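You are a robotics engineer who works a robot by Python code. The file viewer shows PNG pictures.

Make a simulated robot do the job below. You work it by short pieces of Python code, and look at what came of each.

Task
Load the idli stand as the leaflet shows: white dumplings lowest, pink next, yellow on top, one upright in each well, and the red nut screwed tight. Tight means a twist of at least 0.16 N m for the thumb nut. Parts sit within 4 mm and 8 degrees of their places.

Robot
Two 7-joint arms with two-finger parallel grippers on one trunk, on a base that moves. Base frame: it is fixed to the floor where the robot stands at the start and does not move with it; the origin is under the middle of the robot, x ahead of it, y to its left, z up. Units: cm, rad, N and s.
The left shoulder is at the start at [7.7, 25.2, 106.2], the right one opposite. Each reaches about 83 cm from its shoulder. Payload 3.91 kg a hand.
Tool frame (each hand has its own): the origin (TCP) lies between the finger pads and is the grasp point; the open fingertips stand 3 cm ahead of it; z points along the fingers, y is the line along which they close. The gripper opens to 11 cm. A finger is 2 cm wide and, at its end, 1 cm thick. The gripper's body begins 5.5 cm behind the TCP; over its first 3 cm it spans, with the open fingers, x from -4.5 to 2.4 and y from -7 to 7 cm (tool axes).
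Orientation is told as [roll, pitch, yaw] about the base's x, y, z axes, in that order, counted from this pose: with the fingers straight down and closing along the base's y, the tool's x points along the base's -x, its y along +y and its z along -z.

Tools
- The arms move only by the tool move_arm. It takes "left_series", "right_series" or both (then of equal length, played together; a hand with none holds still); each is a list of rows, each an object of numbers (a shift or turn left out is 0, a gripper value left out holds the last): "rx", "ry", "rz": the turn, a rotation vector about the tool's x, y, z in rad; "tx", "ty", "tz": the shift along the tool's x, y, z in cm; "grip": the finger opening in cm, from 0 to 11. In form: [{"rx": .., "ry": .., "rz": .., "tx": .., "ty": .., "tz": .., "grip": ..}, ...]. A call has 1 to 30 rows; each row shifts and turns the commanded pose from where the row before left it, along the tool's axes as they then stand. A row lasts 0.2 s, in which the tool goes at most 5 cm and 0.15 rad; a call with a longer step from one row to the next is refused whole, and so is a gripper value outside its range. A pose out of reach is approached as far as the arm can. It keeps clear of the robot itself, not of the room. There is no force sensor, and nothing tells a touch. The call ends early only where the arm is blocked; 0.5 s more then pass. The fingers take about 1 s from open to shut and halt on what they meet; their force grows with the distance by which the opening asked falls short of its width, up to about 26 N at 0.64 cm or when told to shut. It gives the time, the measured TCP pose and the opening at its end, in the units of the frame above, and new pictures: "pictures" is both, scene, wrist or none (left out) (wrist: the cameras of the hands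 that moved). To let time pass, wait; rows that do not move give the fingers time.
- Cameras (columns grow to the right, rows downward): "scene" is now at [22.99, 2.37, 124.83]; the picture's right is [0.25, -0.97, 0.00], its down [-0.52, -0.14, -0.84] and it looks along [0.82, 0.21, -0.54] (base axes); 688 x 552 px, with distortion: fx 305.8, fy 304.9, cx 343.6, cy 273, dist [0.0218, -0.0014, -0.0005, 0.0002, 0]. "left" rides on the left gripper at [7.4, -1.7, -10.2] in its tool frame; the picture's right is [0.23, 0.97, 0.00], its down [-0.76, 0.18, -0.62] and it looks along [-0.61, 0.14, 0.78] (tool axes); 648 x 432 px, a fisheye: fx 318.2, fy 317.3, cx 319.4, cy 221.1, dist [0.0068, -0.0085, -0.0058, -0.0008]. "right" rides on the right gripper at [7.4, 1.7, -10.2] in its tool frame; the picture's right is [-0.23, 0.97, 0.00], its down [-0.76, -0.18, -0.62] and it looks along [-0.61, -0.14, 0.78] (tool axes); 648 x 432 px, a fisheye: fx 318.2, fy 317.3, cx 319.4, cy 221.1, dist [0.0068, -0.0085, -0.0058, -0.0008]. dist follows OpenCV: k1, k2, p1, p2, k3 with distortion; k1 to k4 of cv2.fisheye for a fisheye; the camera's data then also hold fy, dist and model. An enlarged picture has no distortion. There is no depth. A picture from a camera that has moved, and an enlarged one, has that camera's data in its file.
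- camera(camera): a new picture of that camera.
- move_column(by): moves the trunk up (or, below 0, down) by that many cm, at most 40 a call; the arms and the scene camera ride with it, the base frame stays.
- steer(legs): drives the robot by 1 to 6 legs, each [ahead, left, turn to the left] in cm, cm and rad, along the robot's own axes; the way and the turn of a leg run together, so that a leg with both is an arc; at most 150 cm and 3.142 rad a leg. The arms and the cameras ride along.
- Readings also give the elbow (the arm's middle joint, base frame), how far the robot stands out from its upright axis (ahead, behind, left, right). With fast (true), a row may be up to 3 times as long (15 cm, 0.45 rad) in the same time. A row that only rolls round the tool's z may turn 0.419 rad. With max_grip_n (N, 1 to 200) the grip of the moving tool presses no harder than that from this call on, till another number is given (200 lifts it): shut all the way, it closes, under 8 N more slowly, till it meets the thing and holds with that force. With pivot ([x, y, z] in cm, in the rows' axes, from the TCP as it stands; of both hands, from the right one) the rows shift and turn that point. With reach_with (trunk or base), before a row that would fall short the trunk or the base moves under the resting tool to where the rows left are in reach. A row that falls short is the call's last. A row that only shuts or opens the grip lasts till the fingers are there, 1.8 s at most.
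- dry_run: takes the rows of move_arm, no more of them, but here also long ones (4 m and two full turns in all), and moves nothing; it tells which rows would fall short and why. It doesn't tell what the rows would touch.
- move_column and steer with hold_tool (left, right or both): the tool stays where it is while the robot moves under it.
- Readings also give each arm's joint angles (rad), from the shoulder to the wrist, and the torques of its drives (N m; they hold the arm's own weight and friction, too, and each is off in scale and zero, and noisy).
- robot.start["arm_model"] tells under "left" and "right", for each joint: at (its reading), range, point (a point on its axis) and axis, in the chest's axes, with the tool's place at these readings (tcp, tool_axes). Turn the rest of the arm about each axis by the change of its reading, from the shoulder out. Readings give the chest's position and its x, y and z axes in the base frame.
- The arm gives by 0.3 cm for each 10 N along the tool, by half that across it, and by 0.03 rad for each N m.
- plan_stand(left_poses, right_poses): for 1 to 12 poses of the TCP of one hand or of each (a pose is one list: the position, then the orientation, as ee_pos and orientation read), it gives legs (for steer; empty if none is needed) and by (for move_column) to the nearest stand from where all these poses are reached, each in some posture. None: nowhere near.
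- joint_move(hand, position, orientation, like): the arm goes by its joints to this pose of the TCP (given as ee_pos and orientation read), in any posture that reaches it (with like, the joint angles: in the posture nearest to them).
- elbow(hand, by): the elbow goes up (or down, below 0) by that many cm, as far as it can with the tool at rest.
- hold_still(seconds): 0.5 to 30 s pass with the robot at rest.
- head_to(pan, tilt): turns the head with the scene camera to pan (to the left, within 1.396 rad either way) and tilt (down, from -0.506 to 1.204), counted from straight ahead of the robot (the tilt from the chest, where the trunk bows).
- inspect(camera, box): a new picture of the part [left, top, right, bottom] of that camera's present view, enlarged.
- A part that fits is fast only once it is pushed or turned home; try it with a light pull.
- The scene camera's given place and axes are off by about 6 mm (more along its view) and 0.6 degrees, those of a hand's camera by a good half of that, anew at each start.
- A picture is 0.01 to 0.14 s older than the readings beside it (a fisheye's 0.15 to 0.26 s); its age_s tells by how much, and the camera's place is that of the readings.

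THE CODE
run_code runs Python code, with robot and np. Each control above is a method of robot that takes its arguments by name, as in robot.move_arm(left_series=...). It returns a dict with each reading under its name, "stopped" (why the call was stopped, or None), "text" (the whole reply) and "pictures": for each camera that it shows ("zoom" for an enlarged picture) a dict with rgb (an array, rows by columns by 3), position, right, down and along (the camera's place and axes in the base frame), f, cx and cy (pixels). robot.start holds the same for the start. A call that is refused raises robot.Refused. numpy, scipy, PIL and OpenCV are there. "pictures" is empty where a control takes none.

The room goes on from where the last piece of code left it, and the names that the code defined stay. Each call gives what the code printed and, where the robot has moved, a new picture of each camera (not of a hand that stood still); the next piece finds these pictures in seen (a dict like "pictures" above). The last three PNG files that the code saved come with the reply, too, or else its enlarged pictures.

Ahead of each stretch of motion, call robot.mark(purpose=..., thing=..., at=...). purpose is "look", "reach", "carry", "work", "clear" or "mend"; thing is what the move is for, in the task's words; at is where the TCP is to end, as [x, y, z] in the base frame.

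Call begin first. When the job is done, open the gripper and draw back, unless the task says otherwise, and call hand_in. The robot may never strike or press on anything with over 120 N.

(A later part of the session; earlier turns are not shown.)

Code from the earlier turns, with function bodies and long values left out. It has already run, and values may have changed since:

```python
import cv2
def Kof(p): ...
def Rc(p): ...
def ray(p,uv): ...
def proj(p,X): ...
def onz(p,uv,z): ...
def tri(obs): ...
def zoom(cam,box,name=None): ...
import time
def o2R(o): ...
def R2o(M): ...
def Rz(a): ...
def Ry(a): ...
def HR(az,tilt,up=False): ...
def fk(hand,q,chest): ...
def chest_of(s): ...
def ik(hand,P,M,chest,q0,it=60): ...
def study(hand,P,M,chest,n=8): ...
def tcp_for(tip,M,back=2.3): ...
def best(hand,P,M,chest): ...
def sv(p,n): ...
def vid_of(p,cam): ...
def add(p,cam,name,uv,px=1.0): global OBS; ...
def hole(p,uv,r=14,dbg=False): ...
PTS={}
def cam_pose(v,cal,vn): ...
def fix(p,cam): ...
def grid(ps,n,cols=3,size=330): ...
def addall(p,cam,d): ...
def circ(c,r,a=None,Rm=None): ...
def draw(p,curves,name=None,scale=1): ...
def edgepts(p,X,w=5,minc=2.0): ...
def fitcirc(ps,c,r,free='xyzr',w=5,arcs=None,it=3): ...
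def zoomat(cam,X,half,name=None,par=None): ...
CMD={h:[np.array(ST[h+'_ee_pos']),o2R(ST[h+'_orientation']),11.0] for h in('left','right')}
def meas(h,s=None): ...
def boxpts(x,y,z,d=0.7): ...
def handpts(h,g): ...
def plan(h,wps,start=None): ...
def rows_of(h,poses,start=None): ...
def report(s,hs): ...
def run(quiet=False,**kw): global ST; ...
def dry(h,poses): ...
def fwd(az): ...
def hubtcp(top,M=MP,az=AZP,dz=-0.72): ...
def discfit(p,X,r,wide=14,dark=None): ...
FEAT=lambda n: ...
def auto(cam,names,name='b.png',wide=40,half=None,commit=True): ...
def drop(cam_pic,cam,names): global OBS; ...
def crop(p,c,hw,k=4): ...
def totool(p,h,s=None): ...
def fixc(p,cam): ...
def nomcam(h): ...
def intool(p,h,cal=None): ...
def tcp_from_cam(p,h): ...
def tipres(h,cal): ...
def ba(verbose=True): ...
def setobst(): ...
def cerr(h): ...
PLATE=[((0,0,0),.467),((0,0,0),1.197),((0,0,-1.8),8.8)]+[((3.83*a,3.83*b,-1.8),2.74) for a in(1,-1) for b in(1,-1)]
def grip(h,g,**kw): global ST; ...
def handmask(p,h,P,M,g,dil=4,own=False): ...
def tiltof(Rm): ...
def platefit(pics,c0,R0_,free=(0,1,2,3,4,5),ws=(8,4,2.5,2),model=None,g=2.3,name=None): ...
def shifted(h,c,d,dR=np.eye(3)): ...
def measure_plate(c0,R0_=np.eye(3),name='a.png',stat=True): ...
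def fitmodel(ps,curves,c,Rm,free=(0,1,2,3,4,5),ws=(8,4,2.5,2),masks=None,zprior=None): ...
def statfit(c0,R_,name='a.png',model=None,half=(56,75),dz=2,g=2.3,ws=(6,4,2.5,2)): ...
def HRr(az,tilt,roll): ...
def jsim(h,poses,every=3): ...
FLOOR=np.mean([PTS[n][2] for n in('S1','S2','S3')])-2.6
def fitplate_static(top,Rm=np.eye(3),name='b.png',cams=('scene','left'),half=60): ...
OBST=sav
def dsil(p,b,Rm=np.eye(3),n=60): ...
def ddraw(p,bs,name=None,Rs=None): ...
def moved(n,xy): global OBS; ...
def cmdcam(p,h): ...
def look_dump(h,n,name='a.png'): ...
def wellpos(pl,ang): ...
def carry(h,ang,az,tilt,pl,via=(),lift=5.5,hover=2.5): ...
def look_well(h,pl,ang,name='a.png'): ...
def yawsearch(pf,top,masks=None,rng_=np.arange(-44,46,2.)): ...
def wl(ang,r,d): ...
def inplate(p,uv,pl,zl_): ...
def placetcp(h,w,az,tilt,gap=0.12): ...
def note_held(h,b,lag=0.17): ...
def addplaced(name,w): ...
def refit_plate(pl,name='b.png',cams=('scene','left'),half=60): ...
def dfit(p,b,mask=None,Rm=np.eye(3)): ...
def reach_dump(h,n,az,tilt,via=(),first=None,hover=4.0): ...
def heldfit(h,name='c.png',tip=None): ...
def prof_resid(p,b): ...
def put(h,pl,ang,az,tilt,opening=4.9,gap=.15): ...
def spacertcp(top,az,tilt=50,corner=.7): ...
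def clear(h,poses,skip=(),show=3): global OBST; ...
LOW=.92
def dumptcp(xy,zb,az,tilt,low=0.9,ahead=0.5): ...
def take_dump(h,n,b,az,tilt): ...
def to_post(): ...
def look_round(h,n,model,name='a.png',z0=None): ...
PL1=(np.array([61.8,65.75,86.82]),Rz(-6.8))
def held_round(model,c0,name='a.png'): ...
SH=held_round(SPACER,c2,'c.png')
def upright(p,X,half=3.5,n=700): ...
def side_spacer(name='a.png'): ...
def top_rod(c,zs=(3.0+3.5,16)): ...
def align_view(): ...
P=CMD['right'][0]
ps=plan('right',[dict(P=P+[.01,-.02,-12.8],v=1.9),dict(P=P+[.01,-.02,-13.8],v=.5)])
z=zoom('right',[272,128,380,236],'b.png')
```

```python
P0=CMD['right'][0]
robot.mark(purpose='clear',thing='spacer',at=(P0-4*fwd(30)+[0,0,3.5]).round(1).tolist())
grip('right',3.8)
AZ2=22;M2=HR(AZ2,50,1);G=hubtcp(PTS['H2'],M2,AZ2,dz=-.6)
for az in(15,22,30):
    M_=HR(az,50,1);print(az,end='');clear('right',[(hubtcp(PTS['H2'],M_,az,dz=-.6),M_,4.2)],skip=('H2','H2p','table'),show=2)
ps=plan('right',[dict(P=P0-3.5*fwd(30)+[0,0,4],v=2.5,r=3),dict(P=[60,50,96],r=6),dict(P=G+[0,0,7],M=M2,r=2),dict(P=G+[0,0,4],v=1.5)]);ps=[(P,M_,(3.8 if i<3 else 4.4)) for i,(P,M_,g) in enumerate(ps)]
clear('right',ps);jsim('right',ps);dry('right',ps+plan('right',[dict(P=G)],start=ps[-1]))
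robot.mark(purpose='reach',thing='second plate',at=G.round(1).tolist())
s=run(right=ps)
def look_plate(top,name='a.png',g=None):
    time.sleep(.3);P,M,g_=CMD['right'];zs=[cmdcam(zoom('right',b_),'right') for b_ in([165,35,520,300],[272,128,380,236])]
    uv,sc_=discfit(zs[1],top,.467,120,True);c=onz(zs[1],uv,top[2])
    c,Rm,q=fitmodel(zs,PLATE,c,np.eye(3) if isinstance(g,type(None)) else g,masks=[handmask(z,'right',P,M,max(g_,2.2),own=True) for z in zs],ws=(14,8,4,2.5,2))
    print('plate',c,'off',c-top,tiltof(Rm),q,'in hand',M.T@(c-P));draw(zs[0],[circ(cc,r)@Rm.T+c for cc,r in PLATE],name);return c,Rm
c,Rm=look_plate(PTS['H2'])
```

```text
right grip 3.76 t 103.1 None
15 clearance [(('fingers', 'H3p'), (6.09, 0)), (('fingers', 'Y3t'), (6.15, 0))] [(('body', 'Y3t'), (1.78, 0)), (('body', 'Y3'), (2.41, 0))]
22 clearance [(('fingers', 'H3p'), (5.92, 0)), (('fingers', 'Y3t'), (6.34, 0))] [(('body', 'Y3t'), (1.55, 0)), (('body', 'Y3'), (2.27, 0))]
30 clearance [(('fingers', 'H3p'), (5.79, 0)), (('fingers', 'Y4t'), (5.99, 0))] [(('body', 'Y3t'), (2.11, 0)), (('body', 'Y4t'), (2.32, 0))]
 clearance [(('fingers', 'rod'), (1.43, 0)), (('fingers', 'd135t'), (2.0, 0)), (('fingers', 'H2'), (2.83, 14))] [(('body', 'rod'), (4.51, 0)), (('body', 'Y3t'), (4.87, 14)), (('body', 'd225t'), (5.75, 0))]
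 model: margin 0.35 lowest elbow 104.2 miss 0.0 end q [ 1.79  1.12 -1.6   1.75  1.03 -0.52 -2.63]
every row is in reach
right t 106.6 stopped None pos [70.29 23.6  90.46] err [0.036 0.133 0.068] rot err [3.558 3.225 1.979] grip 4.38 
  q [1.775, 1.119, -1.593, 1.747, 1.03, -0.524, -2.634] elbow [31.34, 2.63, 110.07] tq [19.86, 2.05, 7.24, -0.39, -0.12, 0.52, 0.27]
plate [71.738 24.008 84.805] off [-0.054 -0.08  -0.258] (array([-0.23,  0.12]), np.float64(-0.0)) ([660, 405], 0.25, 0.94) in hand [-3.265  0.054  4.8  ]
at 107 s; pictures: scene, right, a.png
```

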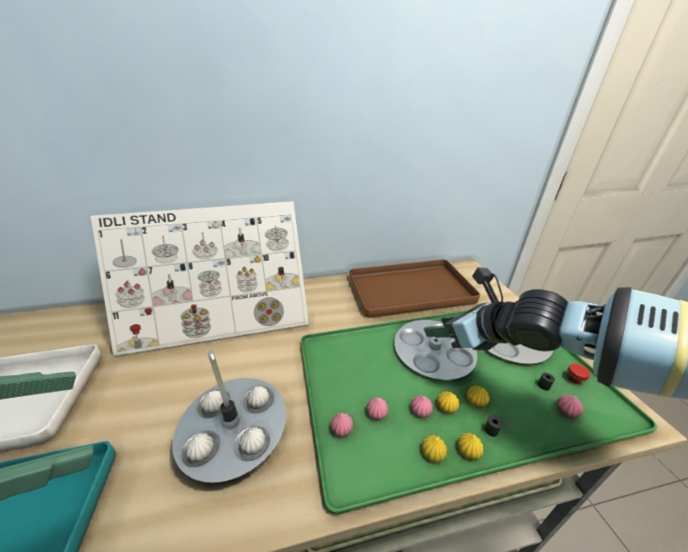

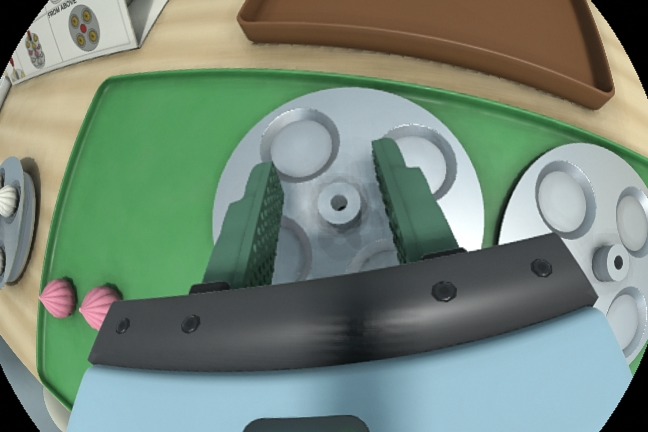

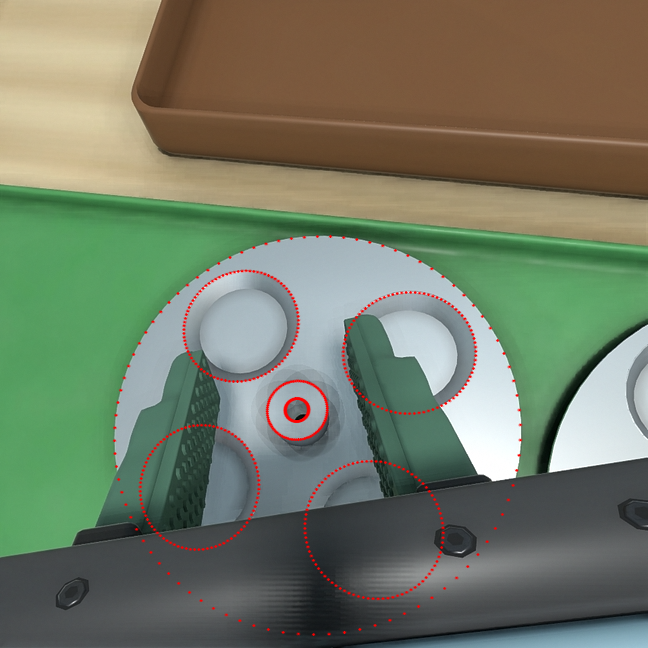

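```python
G=c-M2@[-.03,0,2.05]
s=run(right=plan('right',[dict(P=G+[0,0,1],v=1.5),dict(P=G,v=1)]));assert abs(meas('right')[0][2]-G[2])<.5
s=grip('right',0,max_grip_n=200)
c,Rm=look_plate(c)
del OBST['H2'],OBST['H2p']
PL1b=refit_plate(PL1,cams=('scene',),half=75)
```

```text
right t 107.8 stopped None pos [70.43 23.57 86.19] err [0.131 0.144 0.044] rot err [1.989 3.675 2.446] grip 4.38 
  q [1.689, 1.084, -1.597, 1.686, 0.941, -0.449, -2.592] elbow [31.48, 3.33, 107.85] tq [20.33, 2.98, 6.94, 0.26, 0.04, 0.56, 0.2]
right grip 2.16 t 108.3 None
plate [71.684 24.035 84.833] off [-0.054  0.027  0.028] (array([-0.26,  0.23]), np.float64(0.1)) ([648, 258], 0.24, 0.94) in hand [-0.034 -0.045  2.002]
plate [61.888 65.851 86.742] (array([-0.03,  0.11]), np.float64(-6.8)) ([719], 0.2, 0.95)
at 108 s; pictures: scene, right, a.png, b.png
```

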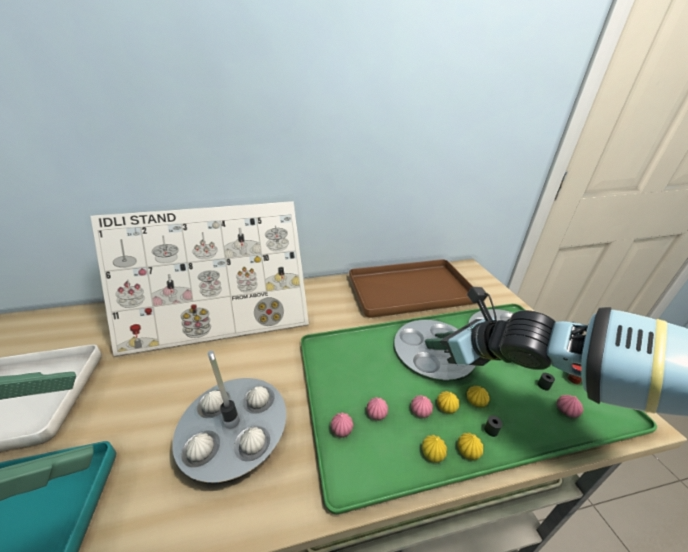

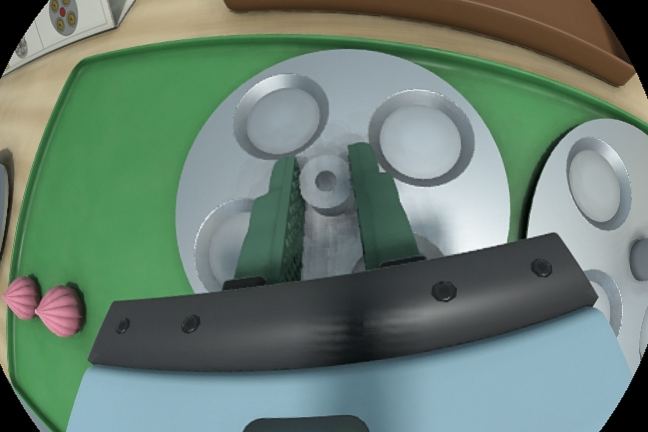

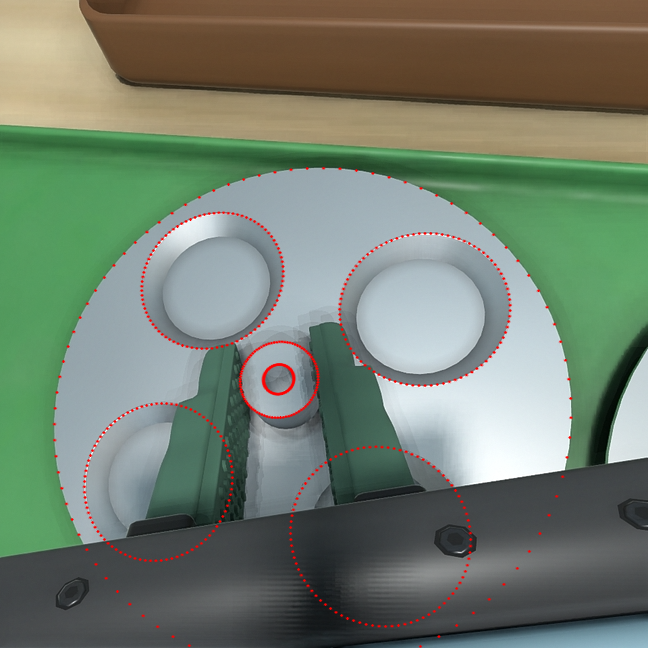

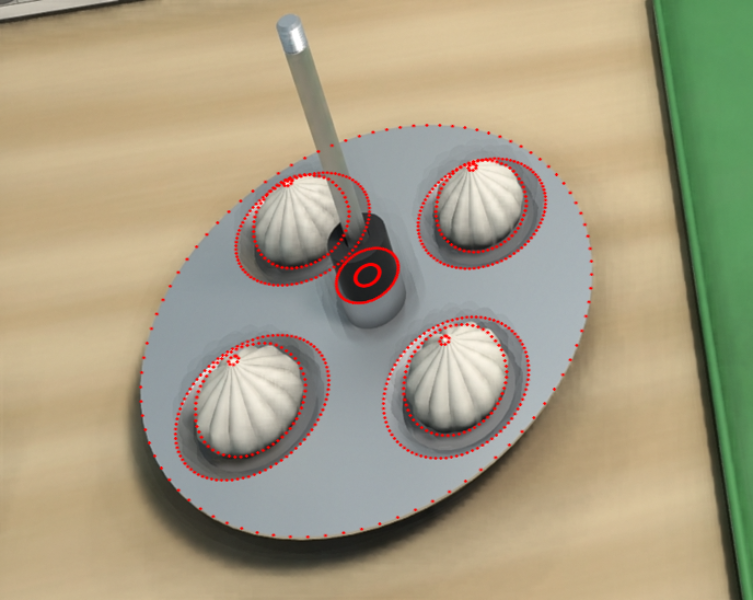

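```python
P,M,g=CMD['right'];HP=(M.T@(c-P),M.T@Rm)
RODC=np.array([61.77,65.87,PTS['RT'][2]])
def plate_tcp(top,yaw):
    y0=np.degrees(np.arctan2((CMD['right'][1]@HP[1])[1,0],(CMD['right'][1]@HP[1])[0,0]));M=Rz(yaw-y0)@CMD['right'][1];return np.array(top)-M@HP[0],M
T,MT=plate_tcp(RODC+[0,0,3.6],-6.8)
robot.mark(purpose='carry',thing='second plate',at=plate_tcp(PL1[0]+[0,0,5.4],-6.8)[0].round(1).tolist())
ps=plan('right',[dict(P=P+[0,0,2],v=1.5),dict(P=P+[-.5,2,12],v=3.5,r=6),dict(P=T+[3.5,-17,1.8],M=MT,r=6),dict(P=T+[.3,-2.5,1.0],v=3,r=1),dict(P=T,v=1.2)])
for P_,M_,g in ps:
    t=P_+M_@HP[0];d=np.linalg.norm(t[:2]-RODC[:2])
    if d<18: print((round(d,1),round(t[2]-2.8-RODC[2],2)),end=' ')
jsim('right',ps);s=run(right=ps);time.sleep(.35)
def unwarp(p,X,us,vs):
    d=np.array(X)-p['position'];d[2]=0;D=np.linalg.norm(d);d/=D;r=np.cross(d,[0,0,1.])
    U,V=np.meshgrid(us,vs);W=np.array(X)+U[...,None]*r+V[...,None]*np.array([0,0,1.])
    uv=proj(p,W.reshape(-1,3)).reshape(U.shape+(2,)).astype(np.float32);return cv2.remap(p['rgb'],uv[...,0],uv[...,1],cv2.INTER_CUBIC),r,D
def plate_views():
    X=PTS['RT'];par=robot.camera(camera='left')['pictures']['left'];pf=fix(par,'left');_,r,D=unwarp(pf,X,[0],[0]);e=8.8*D/np.sqrt(D*D-8.8**2);ims=[]
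    for u in(-e,0,e):
        z=fix(zoomat('left',X+u*r+[0,0,.8],54,par=par),'left');ims.append(unwarp(z,X,u+np.linspace(-2,2,401)[:400],np.linspace(3.5,-2.5,600))[0])
    sv(np.hstack(ims),'a.png');print('left: right is',r,'D',D)
    par=robot.camera(camera='scene')['pictures']['scene'];pf=fix(par,'scene');_,r,D=unwarp(pf,X,[0],[0]);e=8.8*D/np.sqrt(D*D-8.8**2);ims=[]
    z=fix(zoomat('scene',X-e*r+[0,0,-.5],56,par=par),'scene');ims.append(unwarp(z,X,-e+np.linspace(-2,2,401)[:400],np.linspace(5,-7,600))[0])
    z=fix(zoomat('scene',X+[0,0,-10],56,par=par),'scene');ims.append(unwarp(z,X,np.linspace(-2,2,401)[:400],np.linspace(-4,-16,600))[0])
    sv(np.hstack(ims),'b.png');print('scene: right is',r,'D',D)
plate_views()
c,Rm=look_plate(RODC+[0,0,3.6],'c.png',Rz(-6.8))
```

```text
(np.float64(16.5), np.float64(2.05)) (np.float64(13.6), np.float64(2.3)) (np.float64(10.6), np.float64(2.24)) (np.float64(7.7), np.float64(2.08)) (np.float64(4.7), np.float64(1.92)) (np.float64(2.2), np.float64(1.65)) (np.float64(1.1), np.float64(1.24)) (np.float64(0.0), np.float64(0.8))  model: margin 0.38 lowest elbow 108.8 miss 0.0 end q [ 2.08  0.1  -1.5   1.83  0.78 -1.53 -1.69]
right t 112.4 stopped None pos [ 60.27  65.45 106.6 ] err [-0.053  0.017  0.268] rot err [-3.089  3.994  2.159] grip 2.16 
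  q [2.103, 0.098, -1.511, 1.826, 0.798, -1.517, -1.679] elbow [47.93, 30.85, 117.07] tq [23.31, 0.97, 6.86, -2.2, -0.67, 0.27, 0.15]
left: right is [-0.836 -0.548  0.   ] D 29.433005251209725
scene: right is [ 0.321 -0.947  0.   ] D 34.738752889457324
plate [ 61.769  65.874 105.018] off [-0.001  0.004 -0.002] (array([-0.18,  0.28]), np.float64(-6.8)) ([644, 264], 0.24, 0.97) in hand [-0.035 -0.05   2.003]
at 112 s; pictures: scene, right, a.png, b.png, c.png
```

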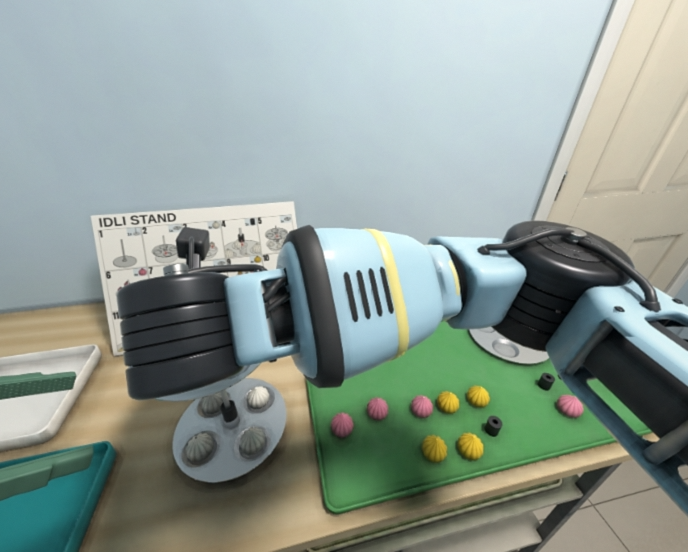

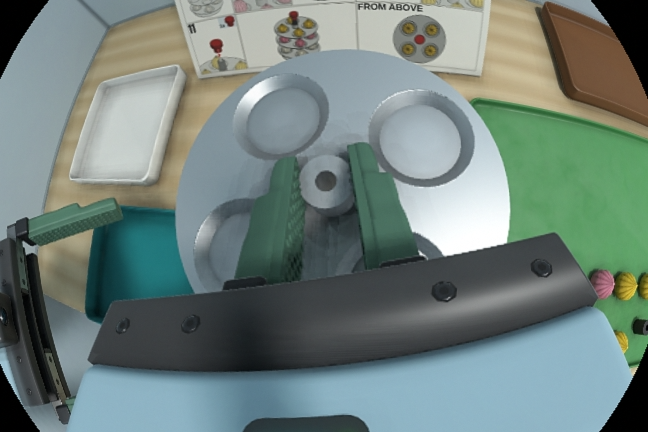

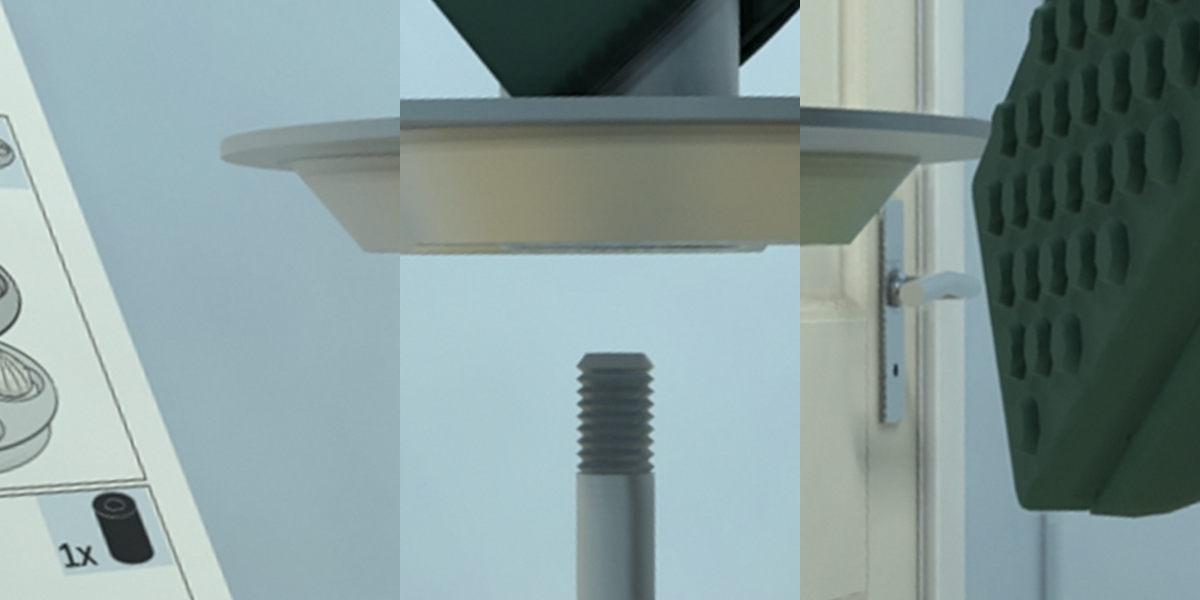

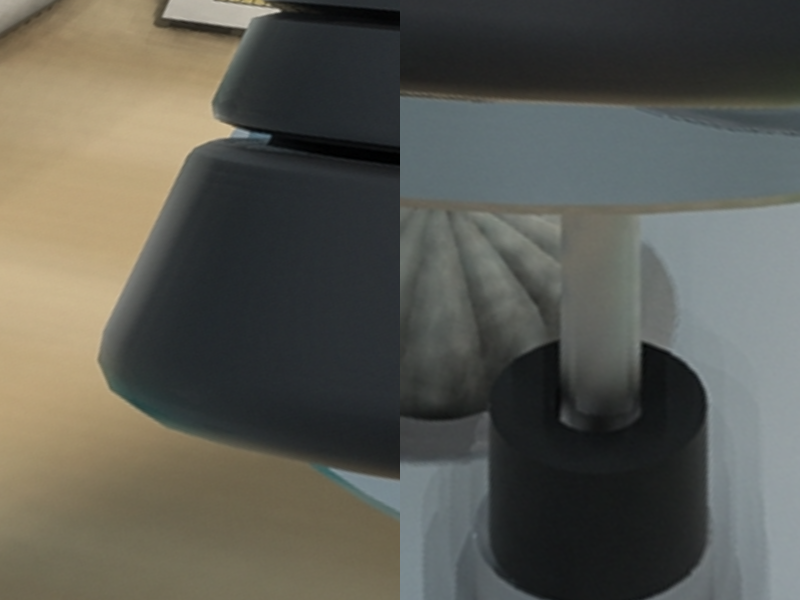

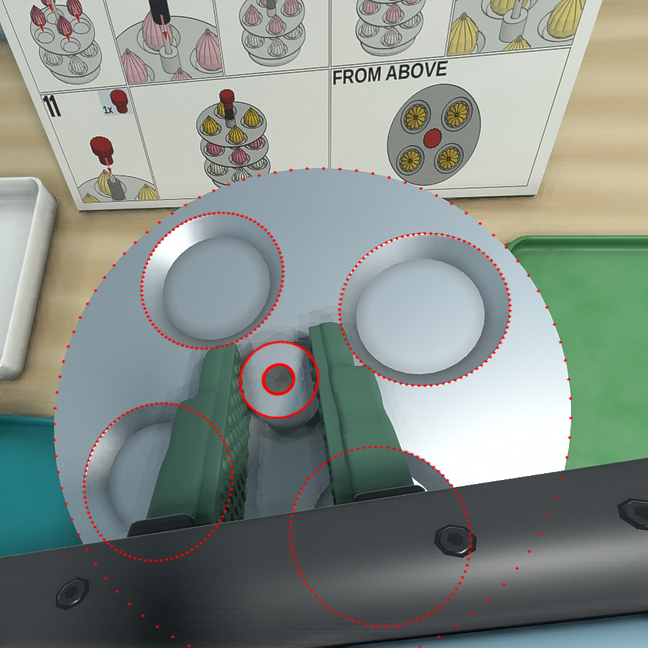

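```python
def rim_scene(zrim,arcs,name='b.png'):
    X=PTS['RT'];z=fix(zoom('scene',[130,340,290,440]),'scene');c0=np.r_[X[:2],zrim]
    a0=np.degrees(np.arctan2(*(z['position']-c0)[1::-1]));g=cv2.GaussianBlur(z['rgb'].astype(np.float32),(0,0),1)
    aa=np.radians(a0+np.linspace(-75,75,600));rr=np.linspace(8.0,9.6,320)
    W=c0+np.stack([rr[:,None]*np.cos(aa),rr[:,None]*np.sin(aa),0*rr[:,None]*aa],-1);uv=proj(z,W.reshape(-1,3)).reshape(320,600,2).astype(np.float32)
    im=cv2.remap(z['rgb'],uv[...,0],uv[...,1],cv2.INTER_CUBIC);im[160,::8]=(255,0,0);sv(cv2.resize(im,None,fx=2,fy=2),name);return a0
a0=rim_scene(PTS['RT'][2]+1.95,None);print(a0)
```

```text
-161.3047790328379
at 112 s; pictures: b.png
```

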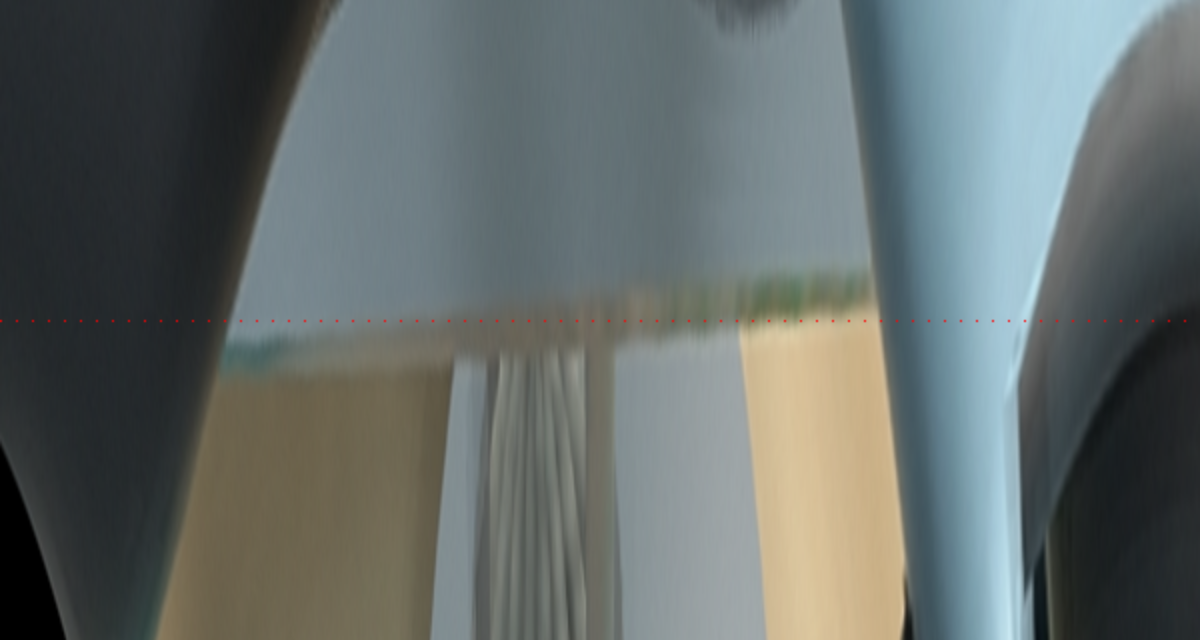

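```python
s=run(right=plan('right',[dict(P=CMD['right'][0]+[.08,-.08,-.7],n=2)]));time.sleep(.35)
def side_plate():
    X=PTS['RT'];par=robot.camera(camera='left')['pictures']['left'];pf=fix(par,'left');_,r,D=unwarp(pf,X,[0],[0]);e=8.8*D/np.sqrt(D*D-8.8**2);ims=[]
    for u in(-e,0):
        z=fix(zoomat('left',X+u*r+[0,0,.8],54,par=par),'left');ims.append(unwarp(z,X,u+np.linspace(-2,2,401)[:400],np.linspace(3.5,-2.5,600))[0])
    z=fix(zoomat('scene',X+[0,0,-9],56),'scene');ims.append(unwarp(z,X,np.linspace(-2,2,401)[:400],np.linspace(-4,-16,600))[0])
    sv(np.hstack(ims),'a.png')
side_plate();rim_scene(PTS['RT'][2]+1.25,None)
```

```text
right t 113.1 stopped None pos [ 60.44  65.36 105.67] err [0.037 0.007 0.038] rot err [-3.089  3.994  2.159] grip 2.16 
  q [2.091, 0.101, -1.524, 1.829, 0.782, -1.508, -1.672] elbow [47.99, 30.98, 116.58] tq [24.55, -0.03, 7.29, -1.51, -0.61, 0.18, 0.25]
at 113 s; pictures: scene, right, a.png, b.png
```

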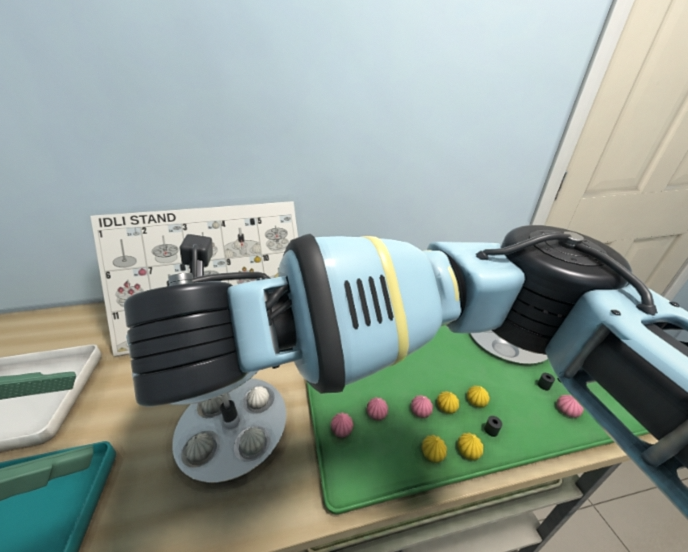

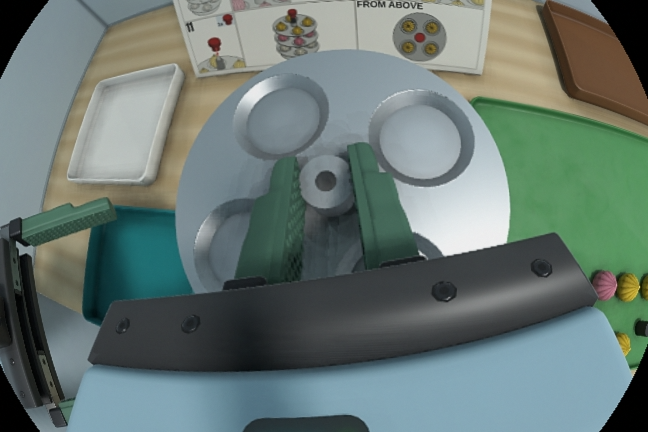

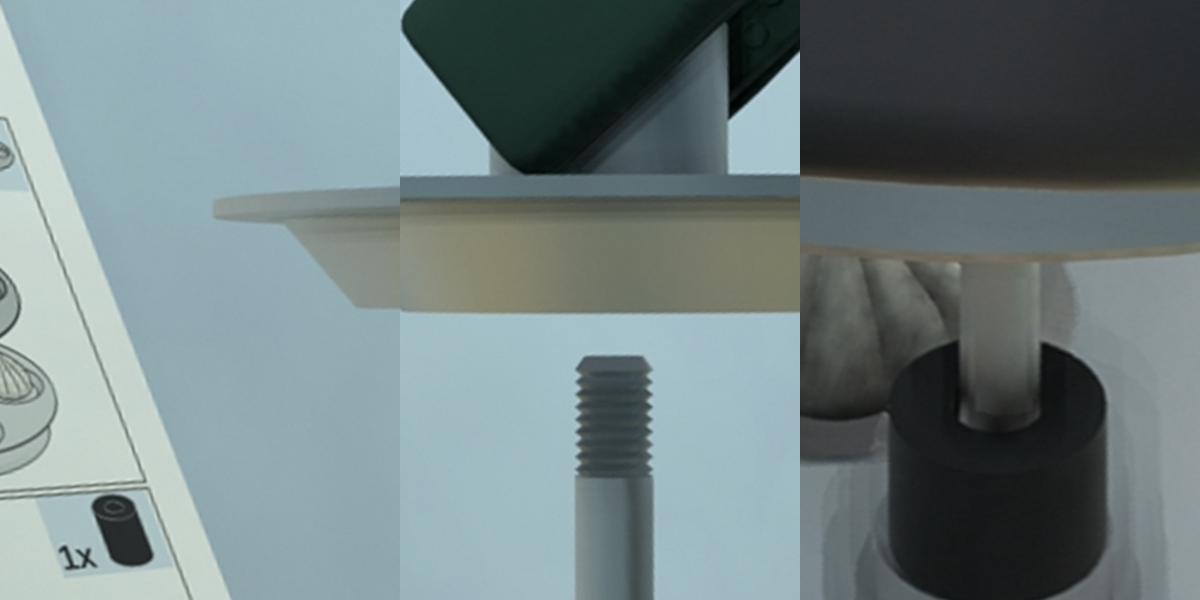

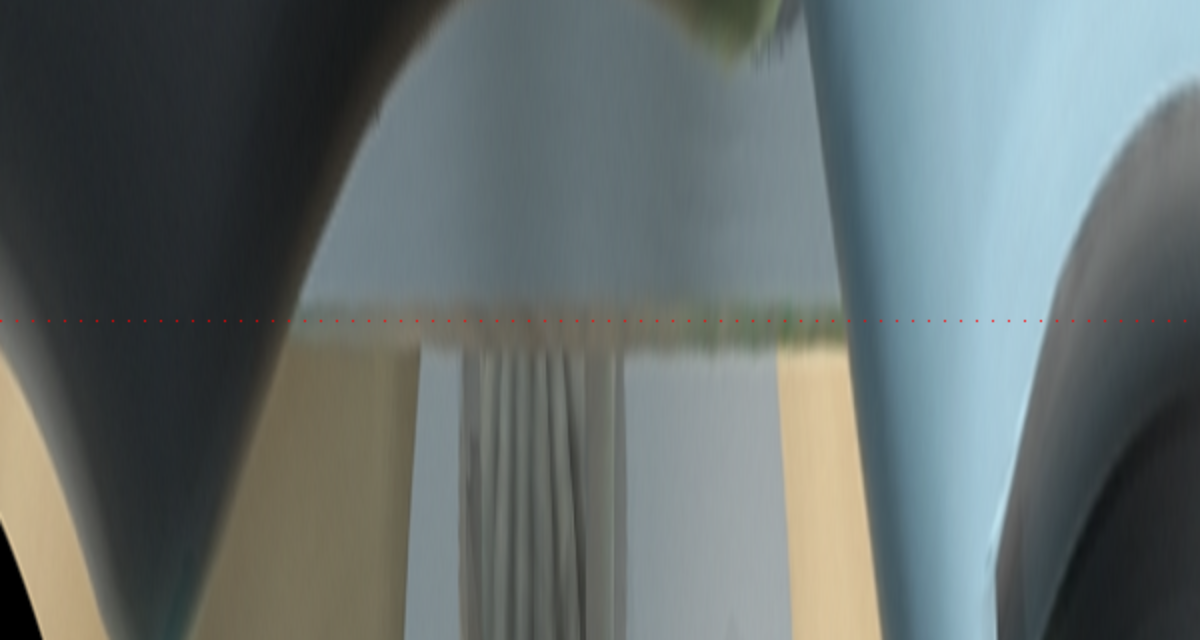

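```python
P=CMD['right'][0]
s=run(right=plan('right',[dict(P=P+[-.04,0,-.25],n=1),dict(P=P+[-.04,0,-1.15],v=.3)]));time.sleep(.3)
side_plate();c,Rm=look_plate(CMD['right'][0]+CMD['right'][1]@HP[0],'c.png',Rz(-6.8))
```

```text
right t 114.4 stopped None pos [ 60.34  65.44 104.58] err [-0.023  0.087  0.098] rot err [-0.696  2.572  2.453] grip 2.16 
  q [2.073, 0.101, -1.541, 1.831, 0.757, -1.499, -1.66] elbow [48.08, 30.77, 116.02] tq [24.66, 0.62, 7.26, -1.58, -0.53, 0.14, 0.17]
plate [ 61.809  65.795 103.167] off [-0.001  0.005 -0.003] (array([-0.2 ,  0.28]), np.float64(-6.8)) ([645, 266], 0.24, 0.98) in hand [-0.036 -0.051  2.004]
at 114 s; pictures: scene, right, a.png, c.png
```

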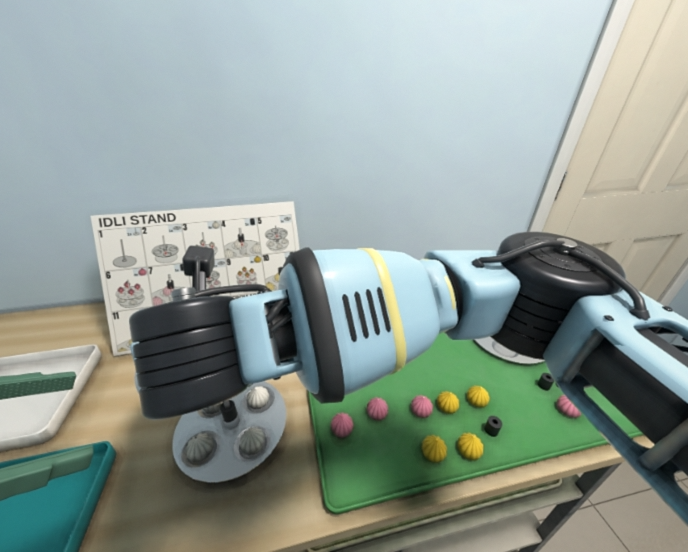

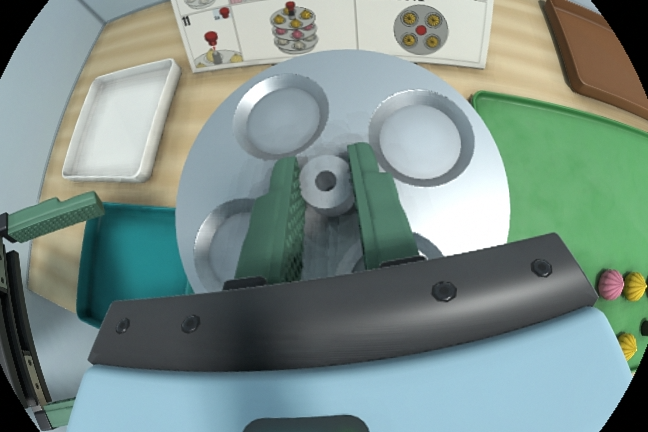

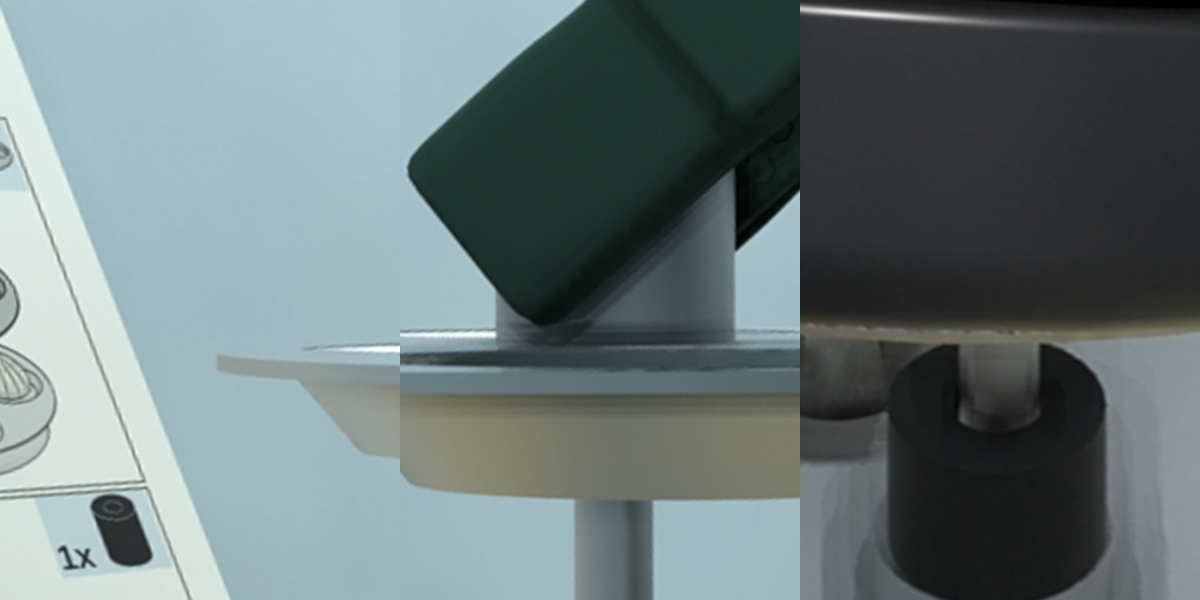

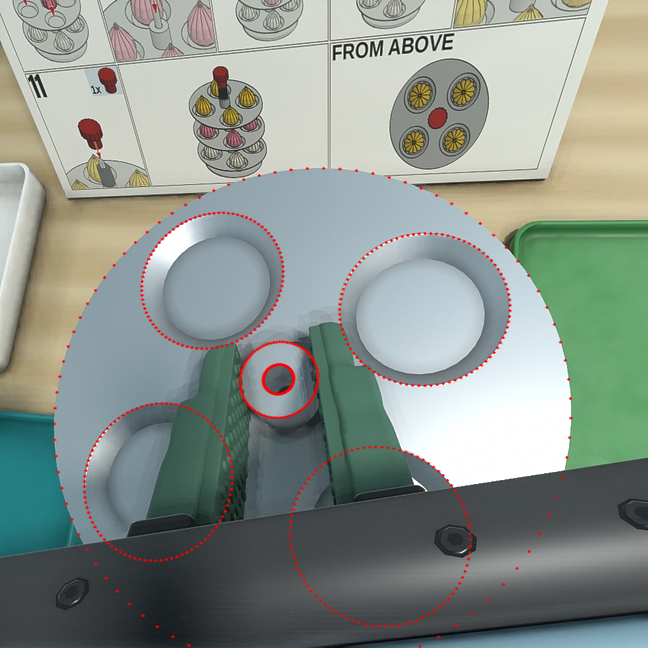

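```python
P=CMD['right'][0]
s=run(right=plan('right',[dict(P=P+[0,0,-10.1],v=1.8),dict(P=P+[0,0,-11.1],v=.5)]));time.sleep(.3)
c,Rm=look_plate(CMD['right'][0]+CMD['right'][1]@HP[0],'c.png',Rz(-6.8))
z=zoomat('left',PL1[0]+[0,0,4],100);sv(z['rgb'][::-1,::-1].copy(),'a.png')
```

```text
right t 116.3 stopped None pos [60.36 65.44 93.38] err [-0.003  0.087 -0.002] rot err [-1.676  1.271 -0.078] grip 2.16 
  q [1.899, 0.091, -1.707, 1.798, 0.534, -1.407, -1.56] elbow [48.0, 31.08, 109.84] tq [23.99, -1.25, 7.09, 0.21, -0.46, 0.22, 0.24]
plate [61.811 65.795 92.064] off [ 0.001  0.005 -0.006] (array([-0.25,  0.25]), np.float64(-6.8)) ([580, 182], 0.24, 0.93) in hand [-0.037 -0.05   2.007]
at 116 s; pictures: scene, right, c.png, a.png
```

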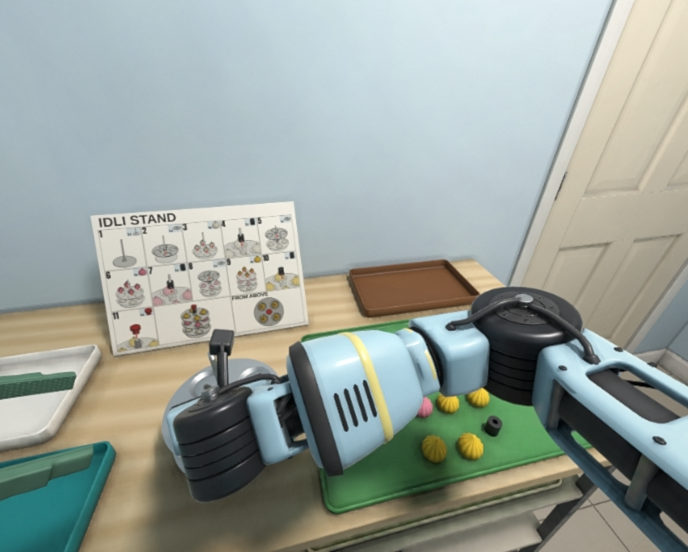

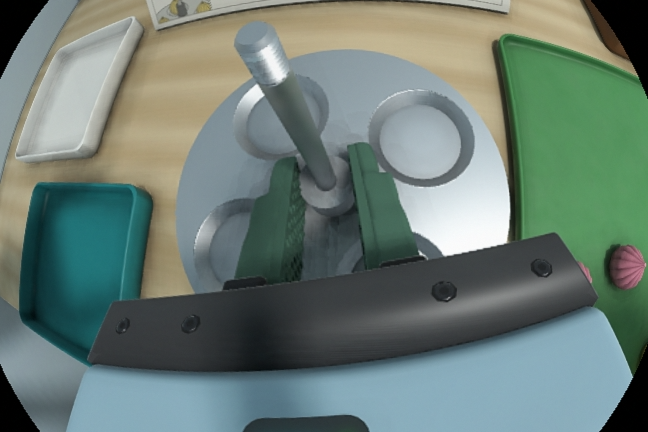

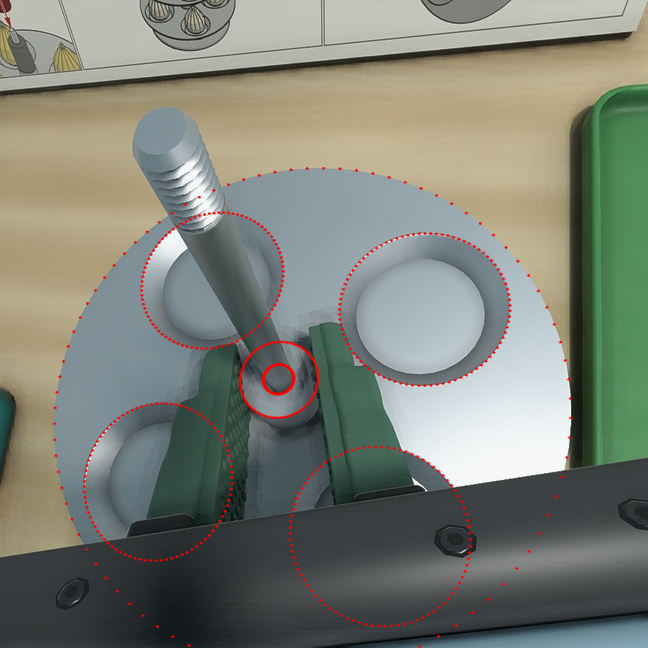

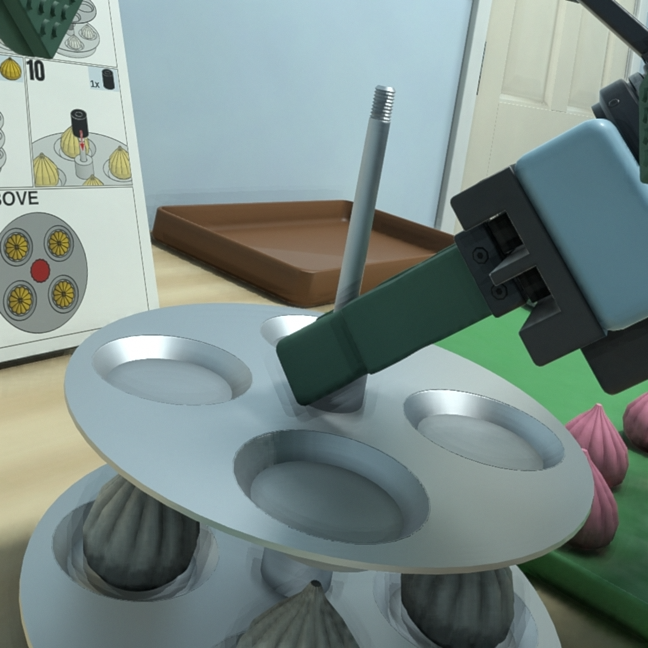

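```python
P0=CMD['right'][0];THING='pink dumpling'
robot.mark(purpose='clear',thing='second plate',at=(P0-4*fwd(15)+[0,0,3.5]).round(1).tolist())
grip('right',4.0)
PL2=(PL1[0]+[0,0,5.4],Rz(-6.8));OBST['pl2']=[PL2[0][:2].copy(),8.8,82,PL2[0][2]-1.8];PLACED=[]
for az in(50,60,70,80):
    P,M=dumptcp(PTS['P3'],FLOOR,az,20,low=LOW);print('P3',az,end='');clear('right',[(P,M,5.6)],skip=('P3','P3t','table'),show=2)
ps=reach_dump('right','P4',10,20,first=[dict(P=P0-3.5*fwd(15)+[0,0,3.5],v=2.5,r=3)],via=[dict(P=[58,51,99],M=HRr(14,44,-150),r=6),dict(P=[58,28,98],M=HRr(12,31,-75),r=8)])
dry('right',ps);s=run(right=ps)
b,sc_=look_dump('right','P4')
PL2b=refit_plate(PL2,cams=('scene','left'),half=90)
```

```text
right grip 4.01 t 117.1 None
P3 50 clearance [(('fingers', 'Y3'), (1.02, 0)), (('fingers', 'Y3t'), (1.34, 0))] [(('body', 'Y1t'), (4.83, 0)), (('body', 'Y3t'), (4.83, 0))]
P3 60 clearance [(('fingers', 'Y3'), (1.49, 0)), (('fingers', 'Y1'), (1.54, 0))] [(('body', 'Y3t'), (4.83, 0)), (('body', 'Y1t'), (4.98, 0))]
P3 70 clearance [(('fingers', 'Y1'), (1.5, 0)), (('fingers', 'Y1t'), (1.89, 0))] [(('body', 'Y3t'), (4.83, 0)), (('body', 'Y2t'), (5.08, 0))]
P3 80 clearance [(('fingers', 'Y1'), (1.59, 0)), (('fingers', 'Y1t'), (2.09, 0))] [(('body', 'Y3t'), (4.83, 0)), (('body', 'Y2t'), (4.84, 0))]
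 clearance [(('fingers', 'rod'), (1.6, 0)), (('fingers', 'pl2'), (2.01, 0)), (('fingers', 'P4t'), (2.35, 26))] [(('body', 'pl2'), (5.03, 0)), (('body', 'rod'), (5.49, 0)), (('body', 'd225t'), (8.54, 0))]
 clearance [(('fingers', 'N'), (2.83, 0)), (('fingers', 'S2'), (3.28, 0))] [(('body', 'rim57'), (7.33, 0)), (('body', 'rim58'), (7.33, 0))]
 model: margin 0.24 lowest elbow 107.8 miss 0.0 end q [ 1.35  1.58 -1.09  1.94  1.43 -1.05  0.21]
every row is in reach
right t 122.9 stopped None pos [52.99  7.14 90.37] err [ 0.208 -0.025  0.036] rot err [1.492 2.361 1.149] grip 5.59 
  q [1.319, 1.58, -1.051, 1.941, 1.435, -1.052, 0.211] elbow [16.93, -2.24, 113.82] tq [10.79, 6.87, 6.64, -0.83, 0.02, 0.31, 0.29]
P4 found at [52.987  7.285 82.253] off [-0.373  0.019] score (0.86, -0.04)
plate [61.572 65.721 92.5  ] (array([0.37, 0.03]), np.float64(-6.7)) ([954, 887], 0.38, 0.89)
at 123 s; pictures: scene, right, a.png, b.png
```

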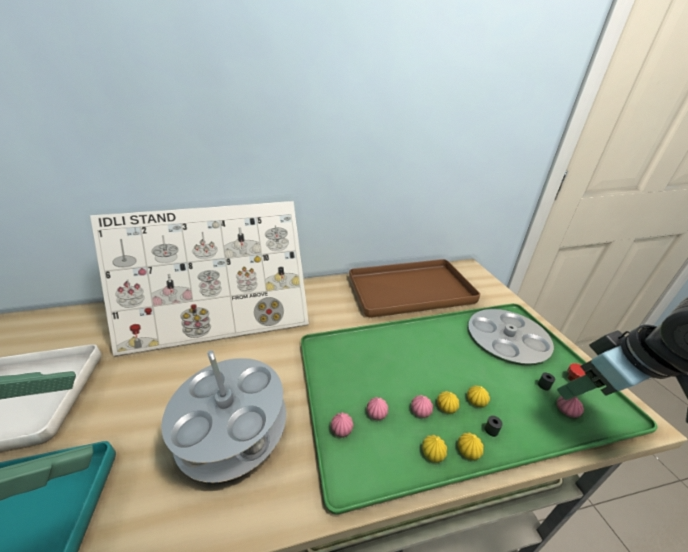

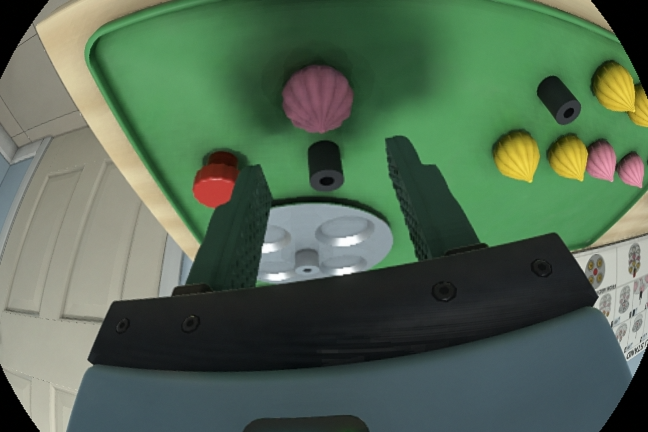

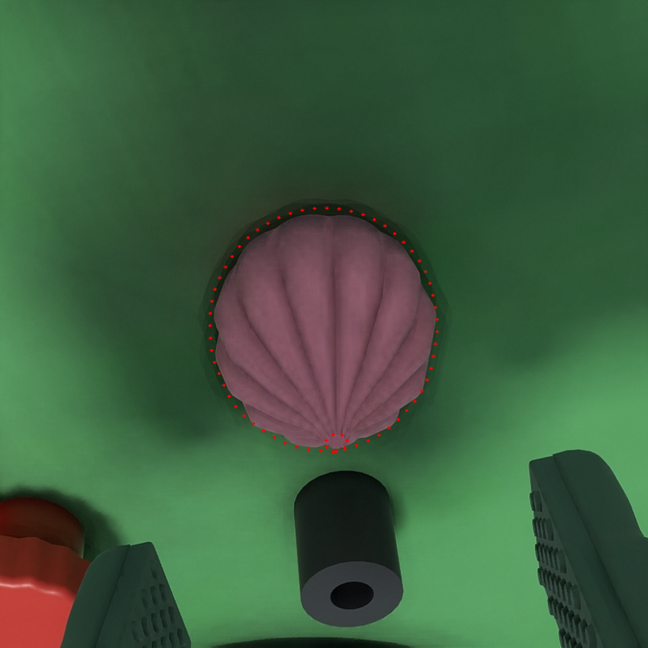

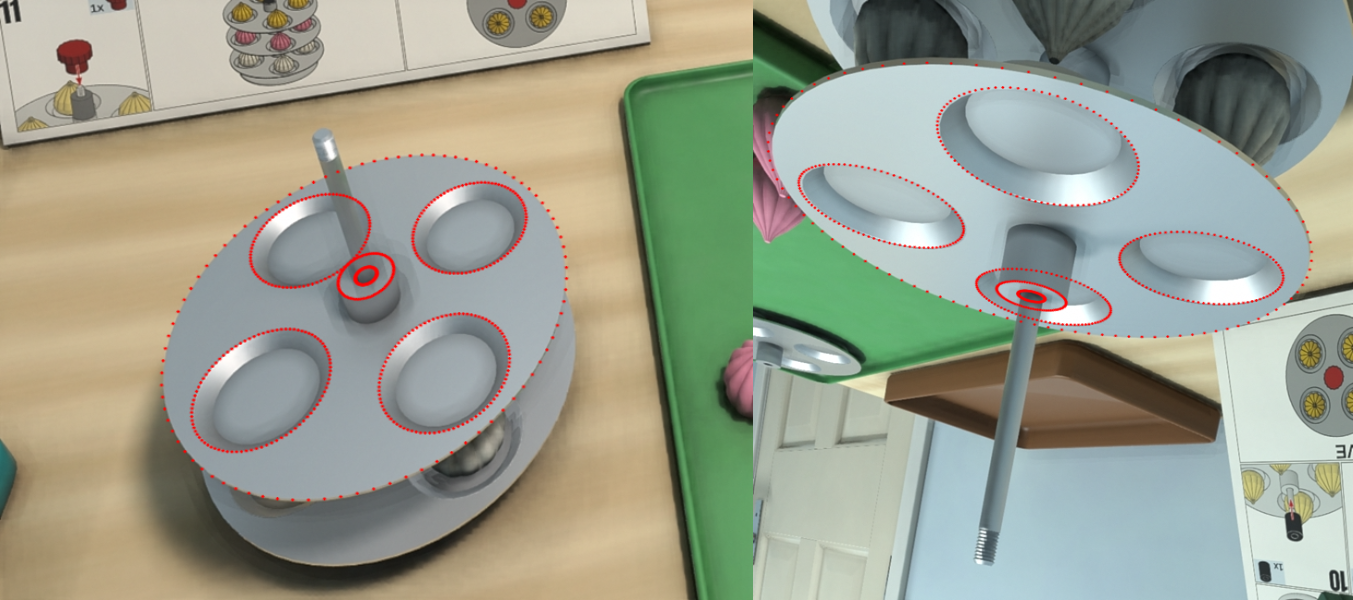

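```python
take_dump('right','P4',b,10,20)
ps=carry('right',315,80,20,PL2,via=[dict(P=[59,36,99],M=HR(50,20),r=10)])
s=run(right=ps)
pl=look_well('right',PL2,315,'b.png')
heldfit('right')
```

```text
err [0.001 0.127 0.046]
right grip 3.78 t 125.6 None
in hand [ 0.792 -0.036  4.055] shift [ 0.062 -0.025  0.   ] (0.44, 0.02)
in hand [ 0.621 -0.039  4.197] change (base axes) [ 0.207  0.033 -0.075] corner over bottom 0.99
 clearance [(('fingers', 'rod'), (2.33, 16)), (('fingers', 'pl2'), (3.01, 16)), (('fingers', 'd315t'), (5.9, 16))] [(('body', 'rod'), (2.54, 16)), (('body', 'pl2'), (10.52, 16)), (('body', 'd225t'), (13.51, 16))]
 model: margin 0.42 lowest elbow 106.5 miss 0.0 end q [ 1.77  0.14 -1.17  1.33  1.33 -1.51 -0.31]
right t 129.9 stopped None pos [64.97 60.77 96.53] err [ 0.004  0.112 -0.066] rot err [2.068 0.59  1.08 ] grip 3.78 
  q [1.806, 0.152, -1.216, 1.328, 1.375, -1.482, -0.297] elbow [47.61, 29.05, 107.42] tq [28.16, -0.98, 6.4, 1.59, 0.12, 0.34, 0.23]
plate by hand camera [61.839 66.029 92.182] off [ 0.039  0.279 -0.038] ([439], 0.39, 0.92)
in hand [ 0.58  -0.049  4.247] change (base axes) [ 0.02   0.053 -0.033] corner over bottom 1.03
at 130 s; pictures: scene, right, b.png, c.png
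```

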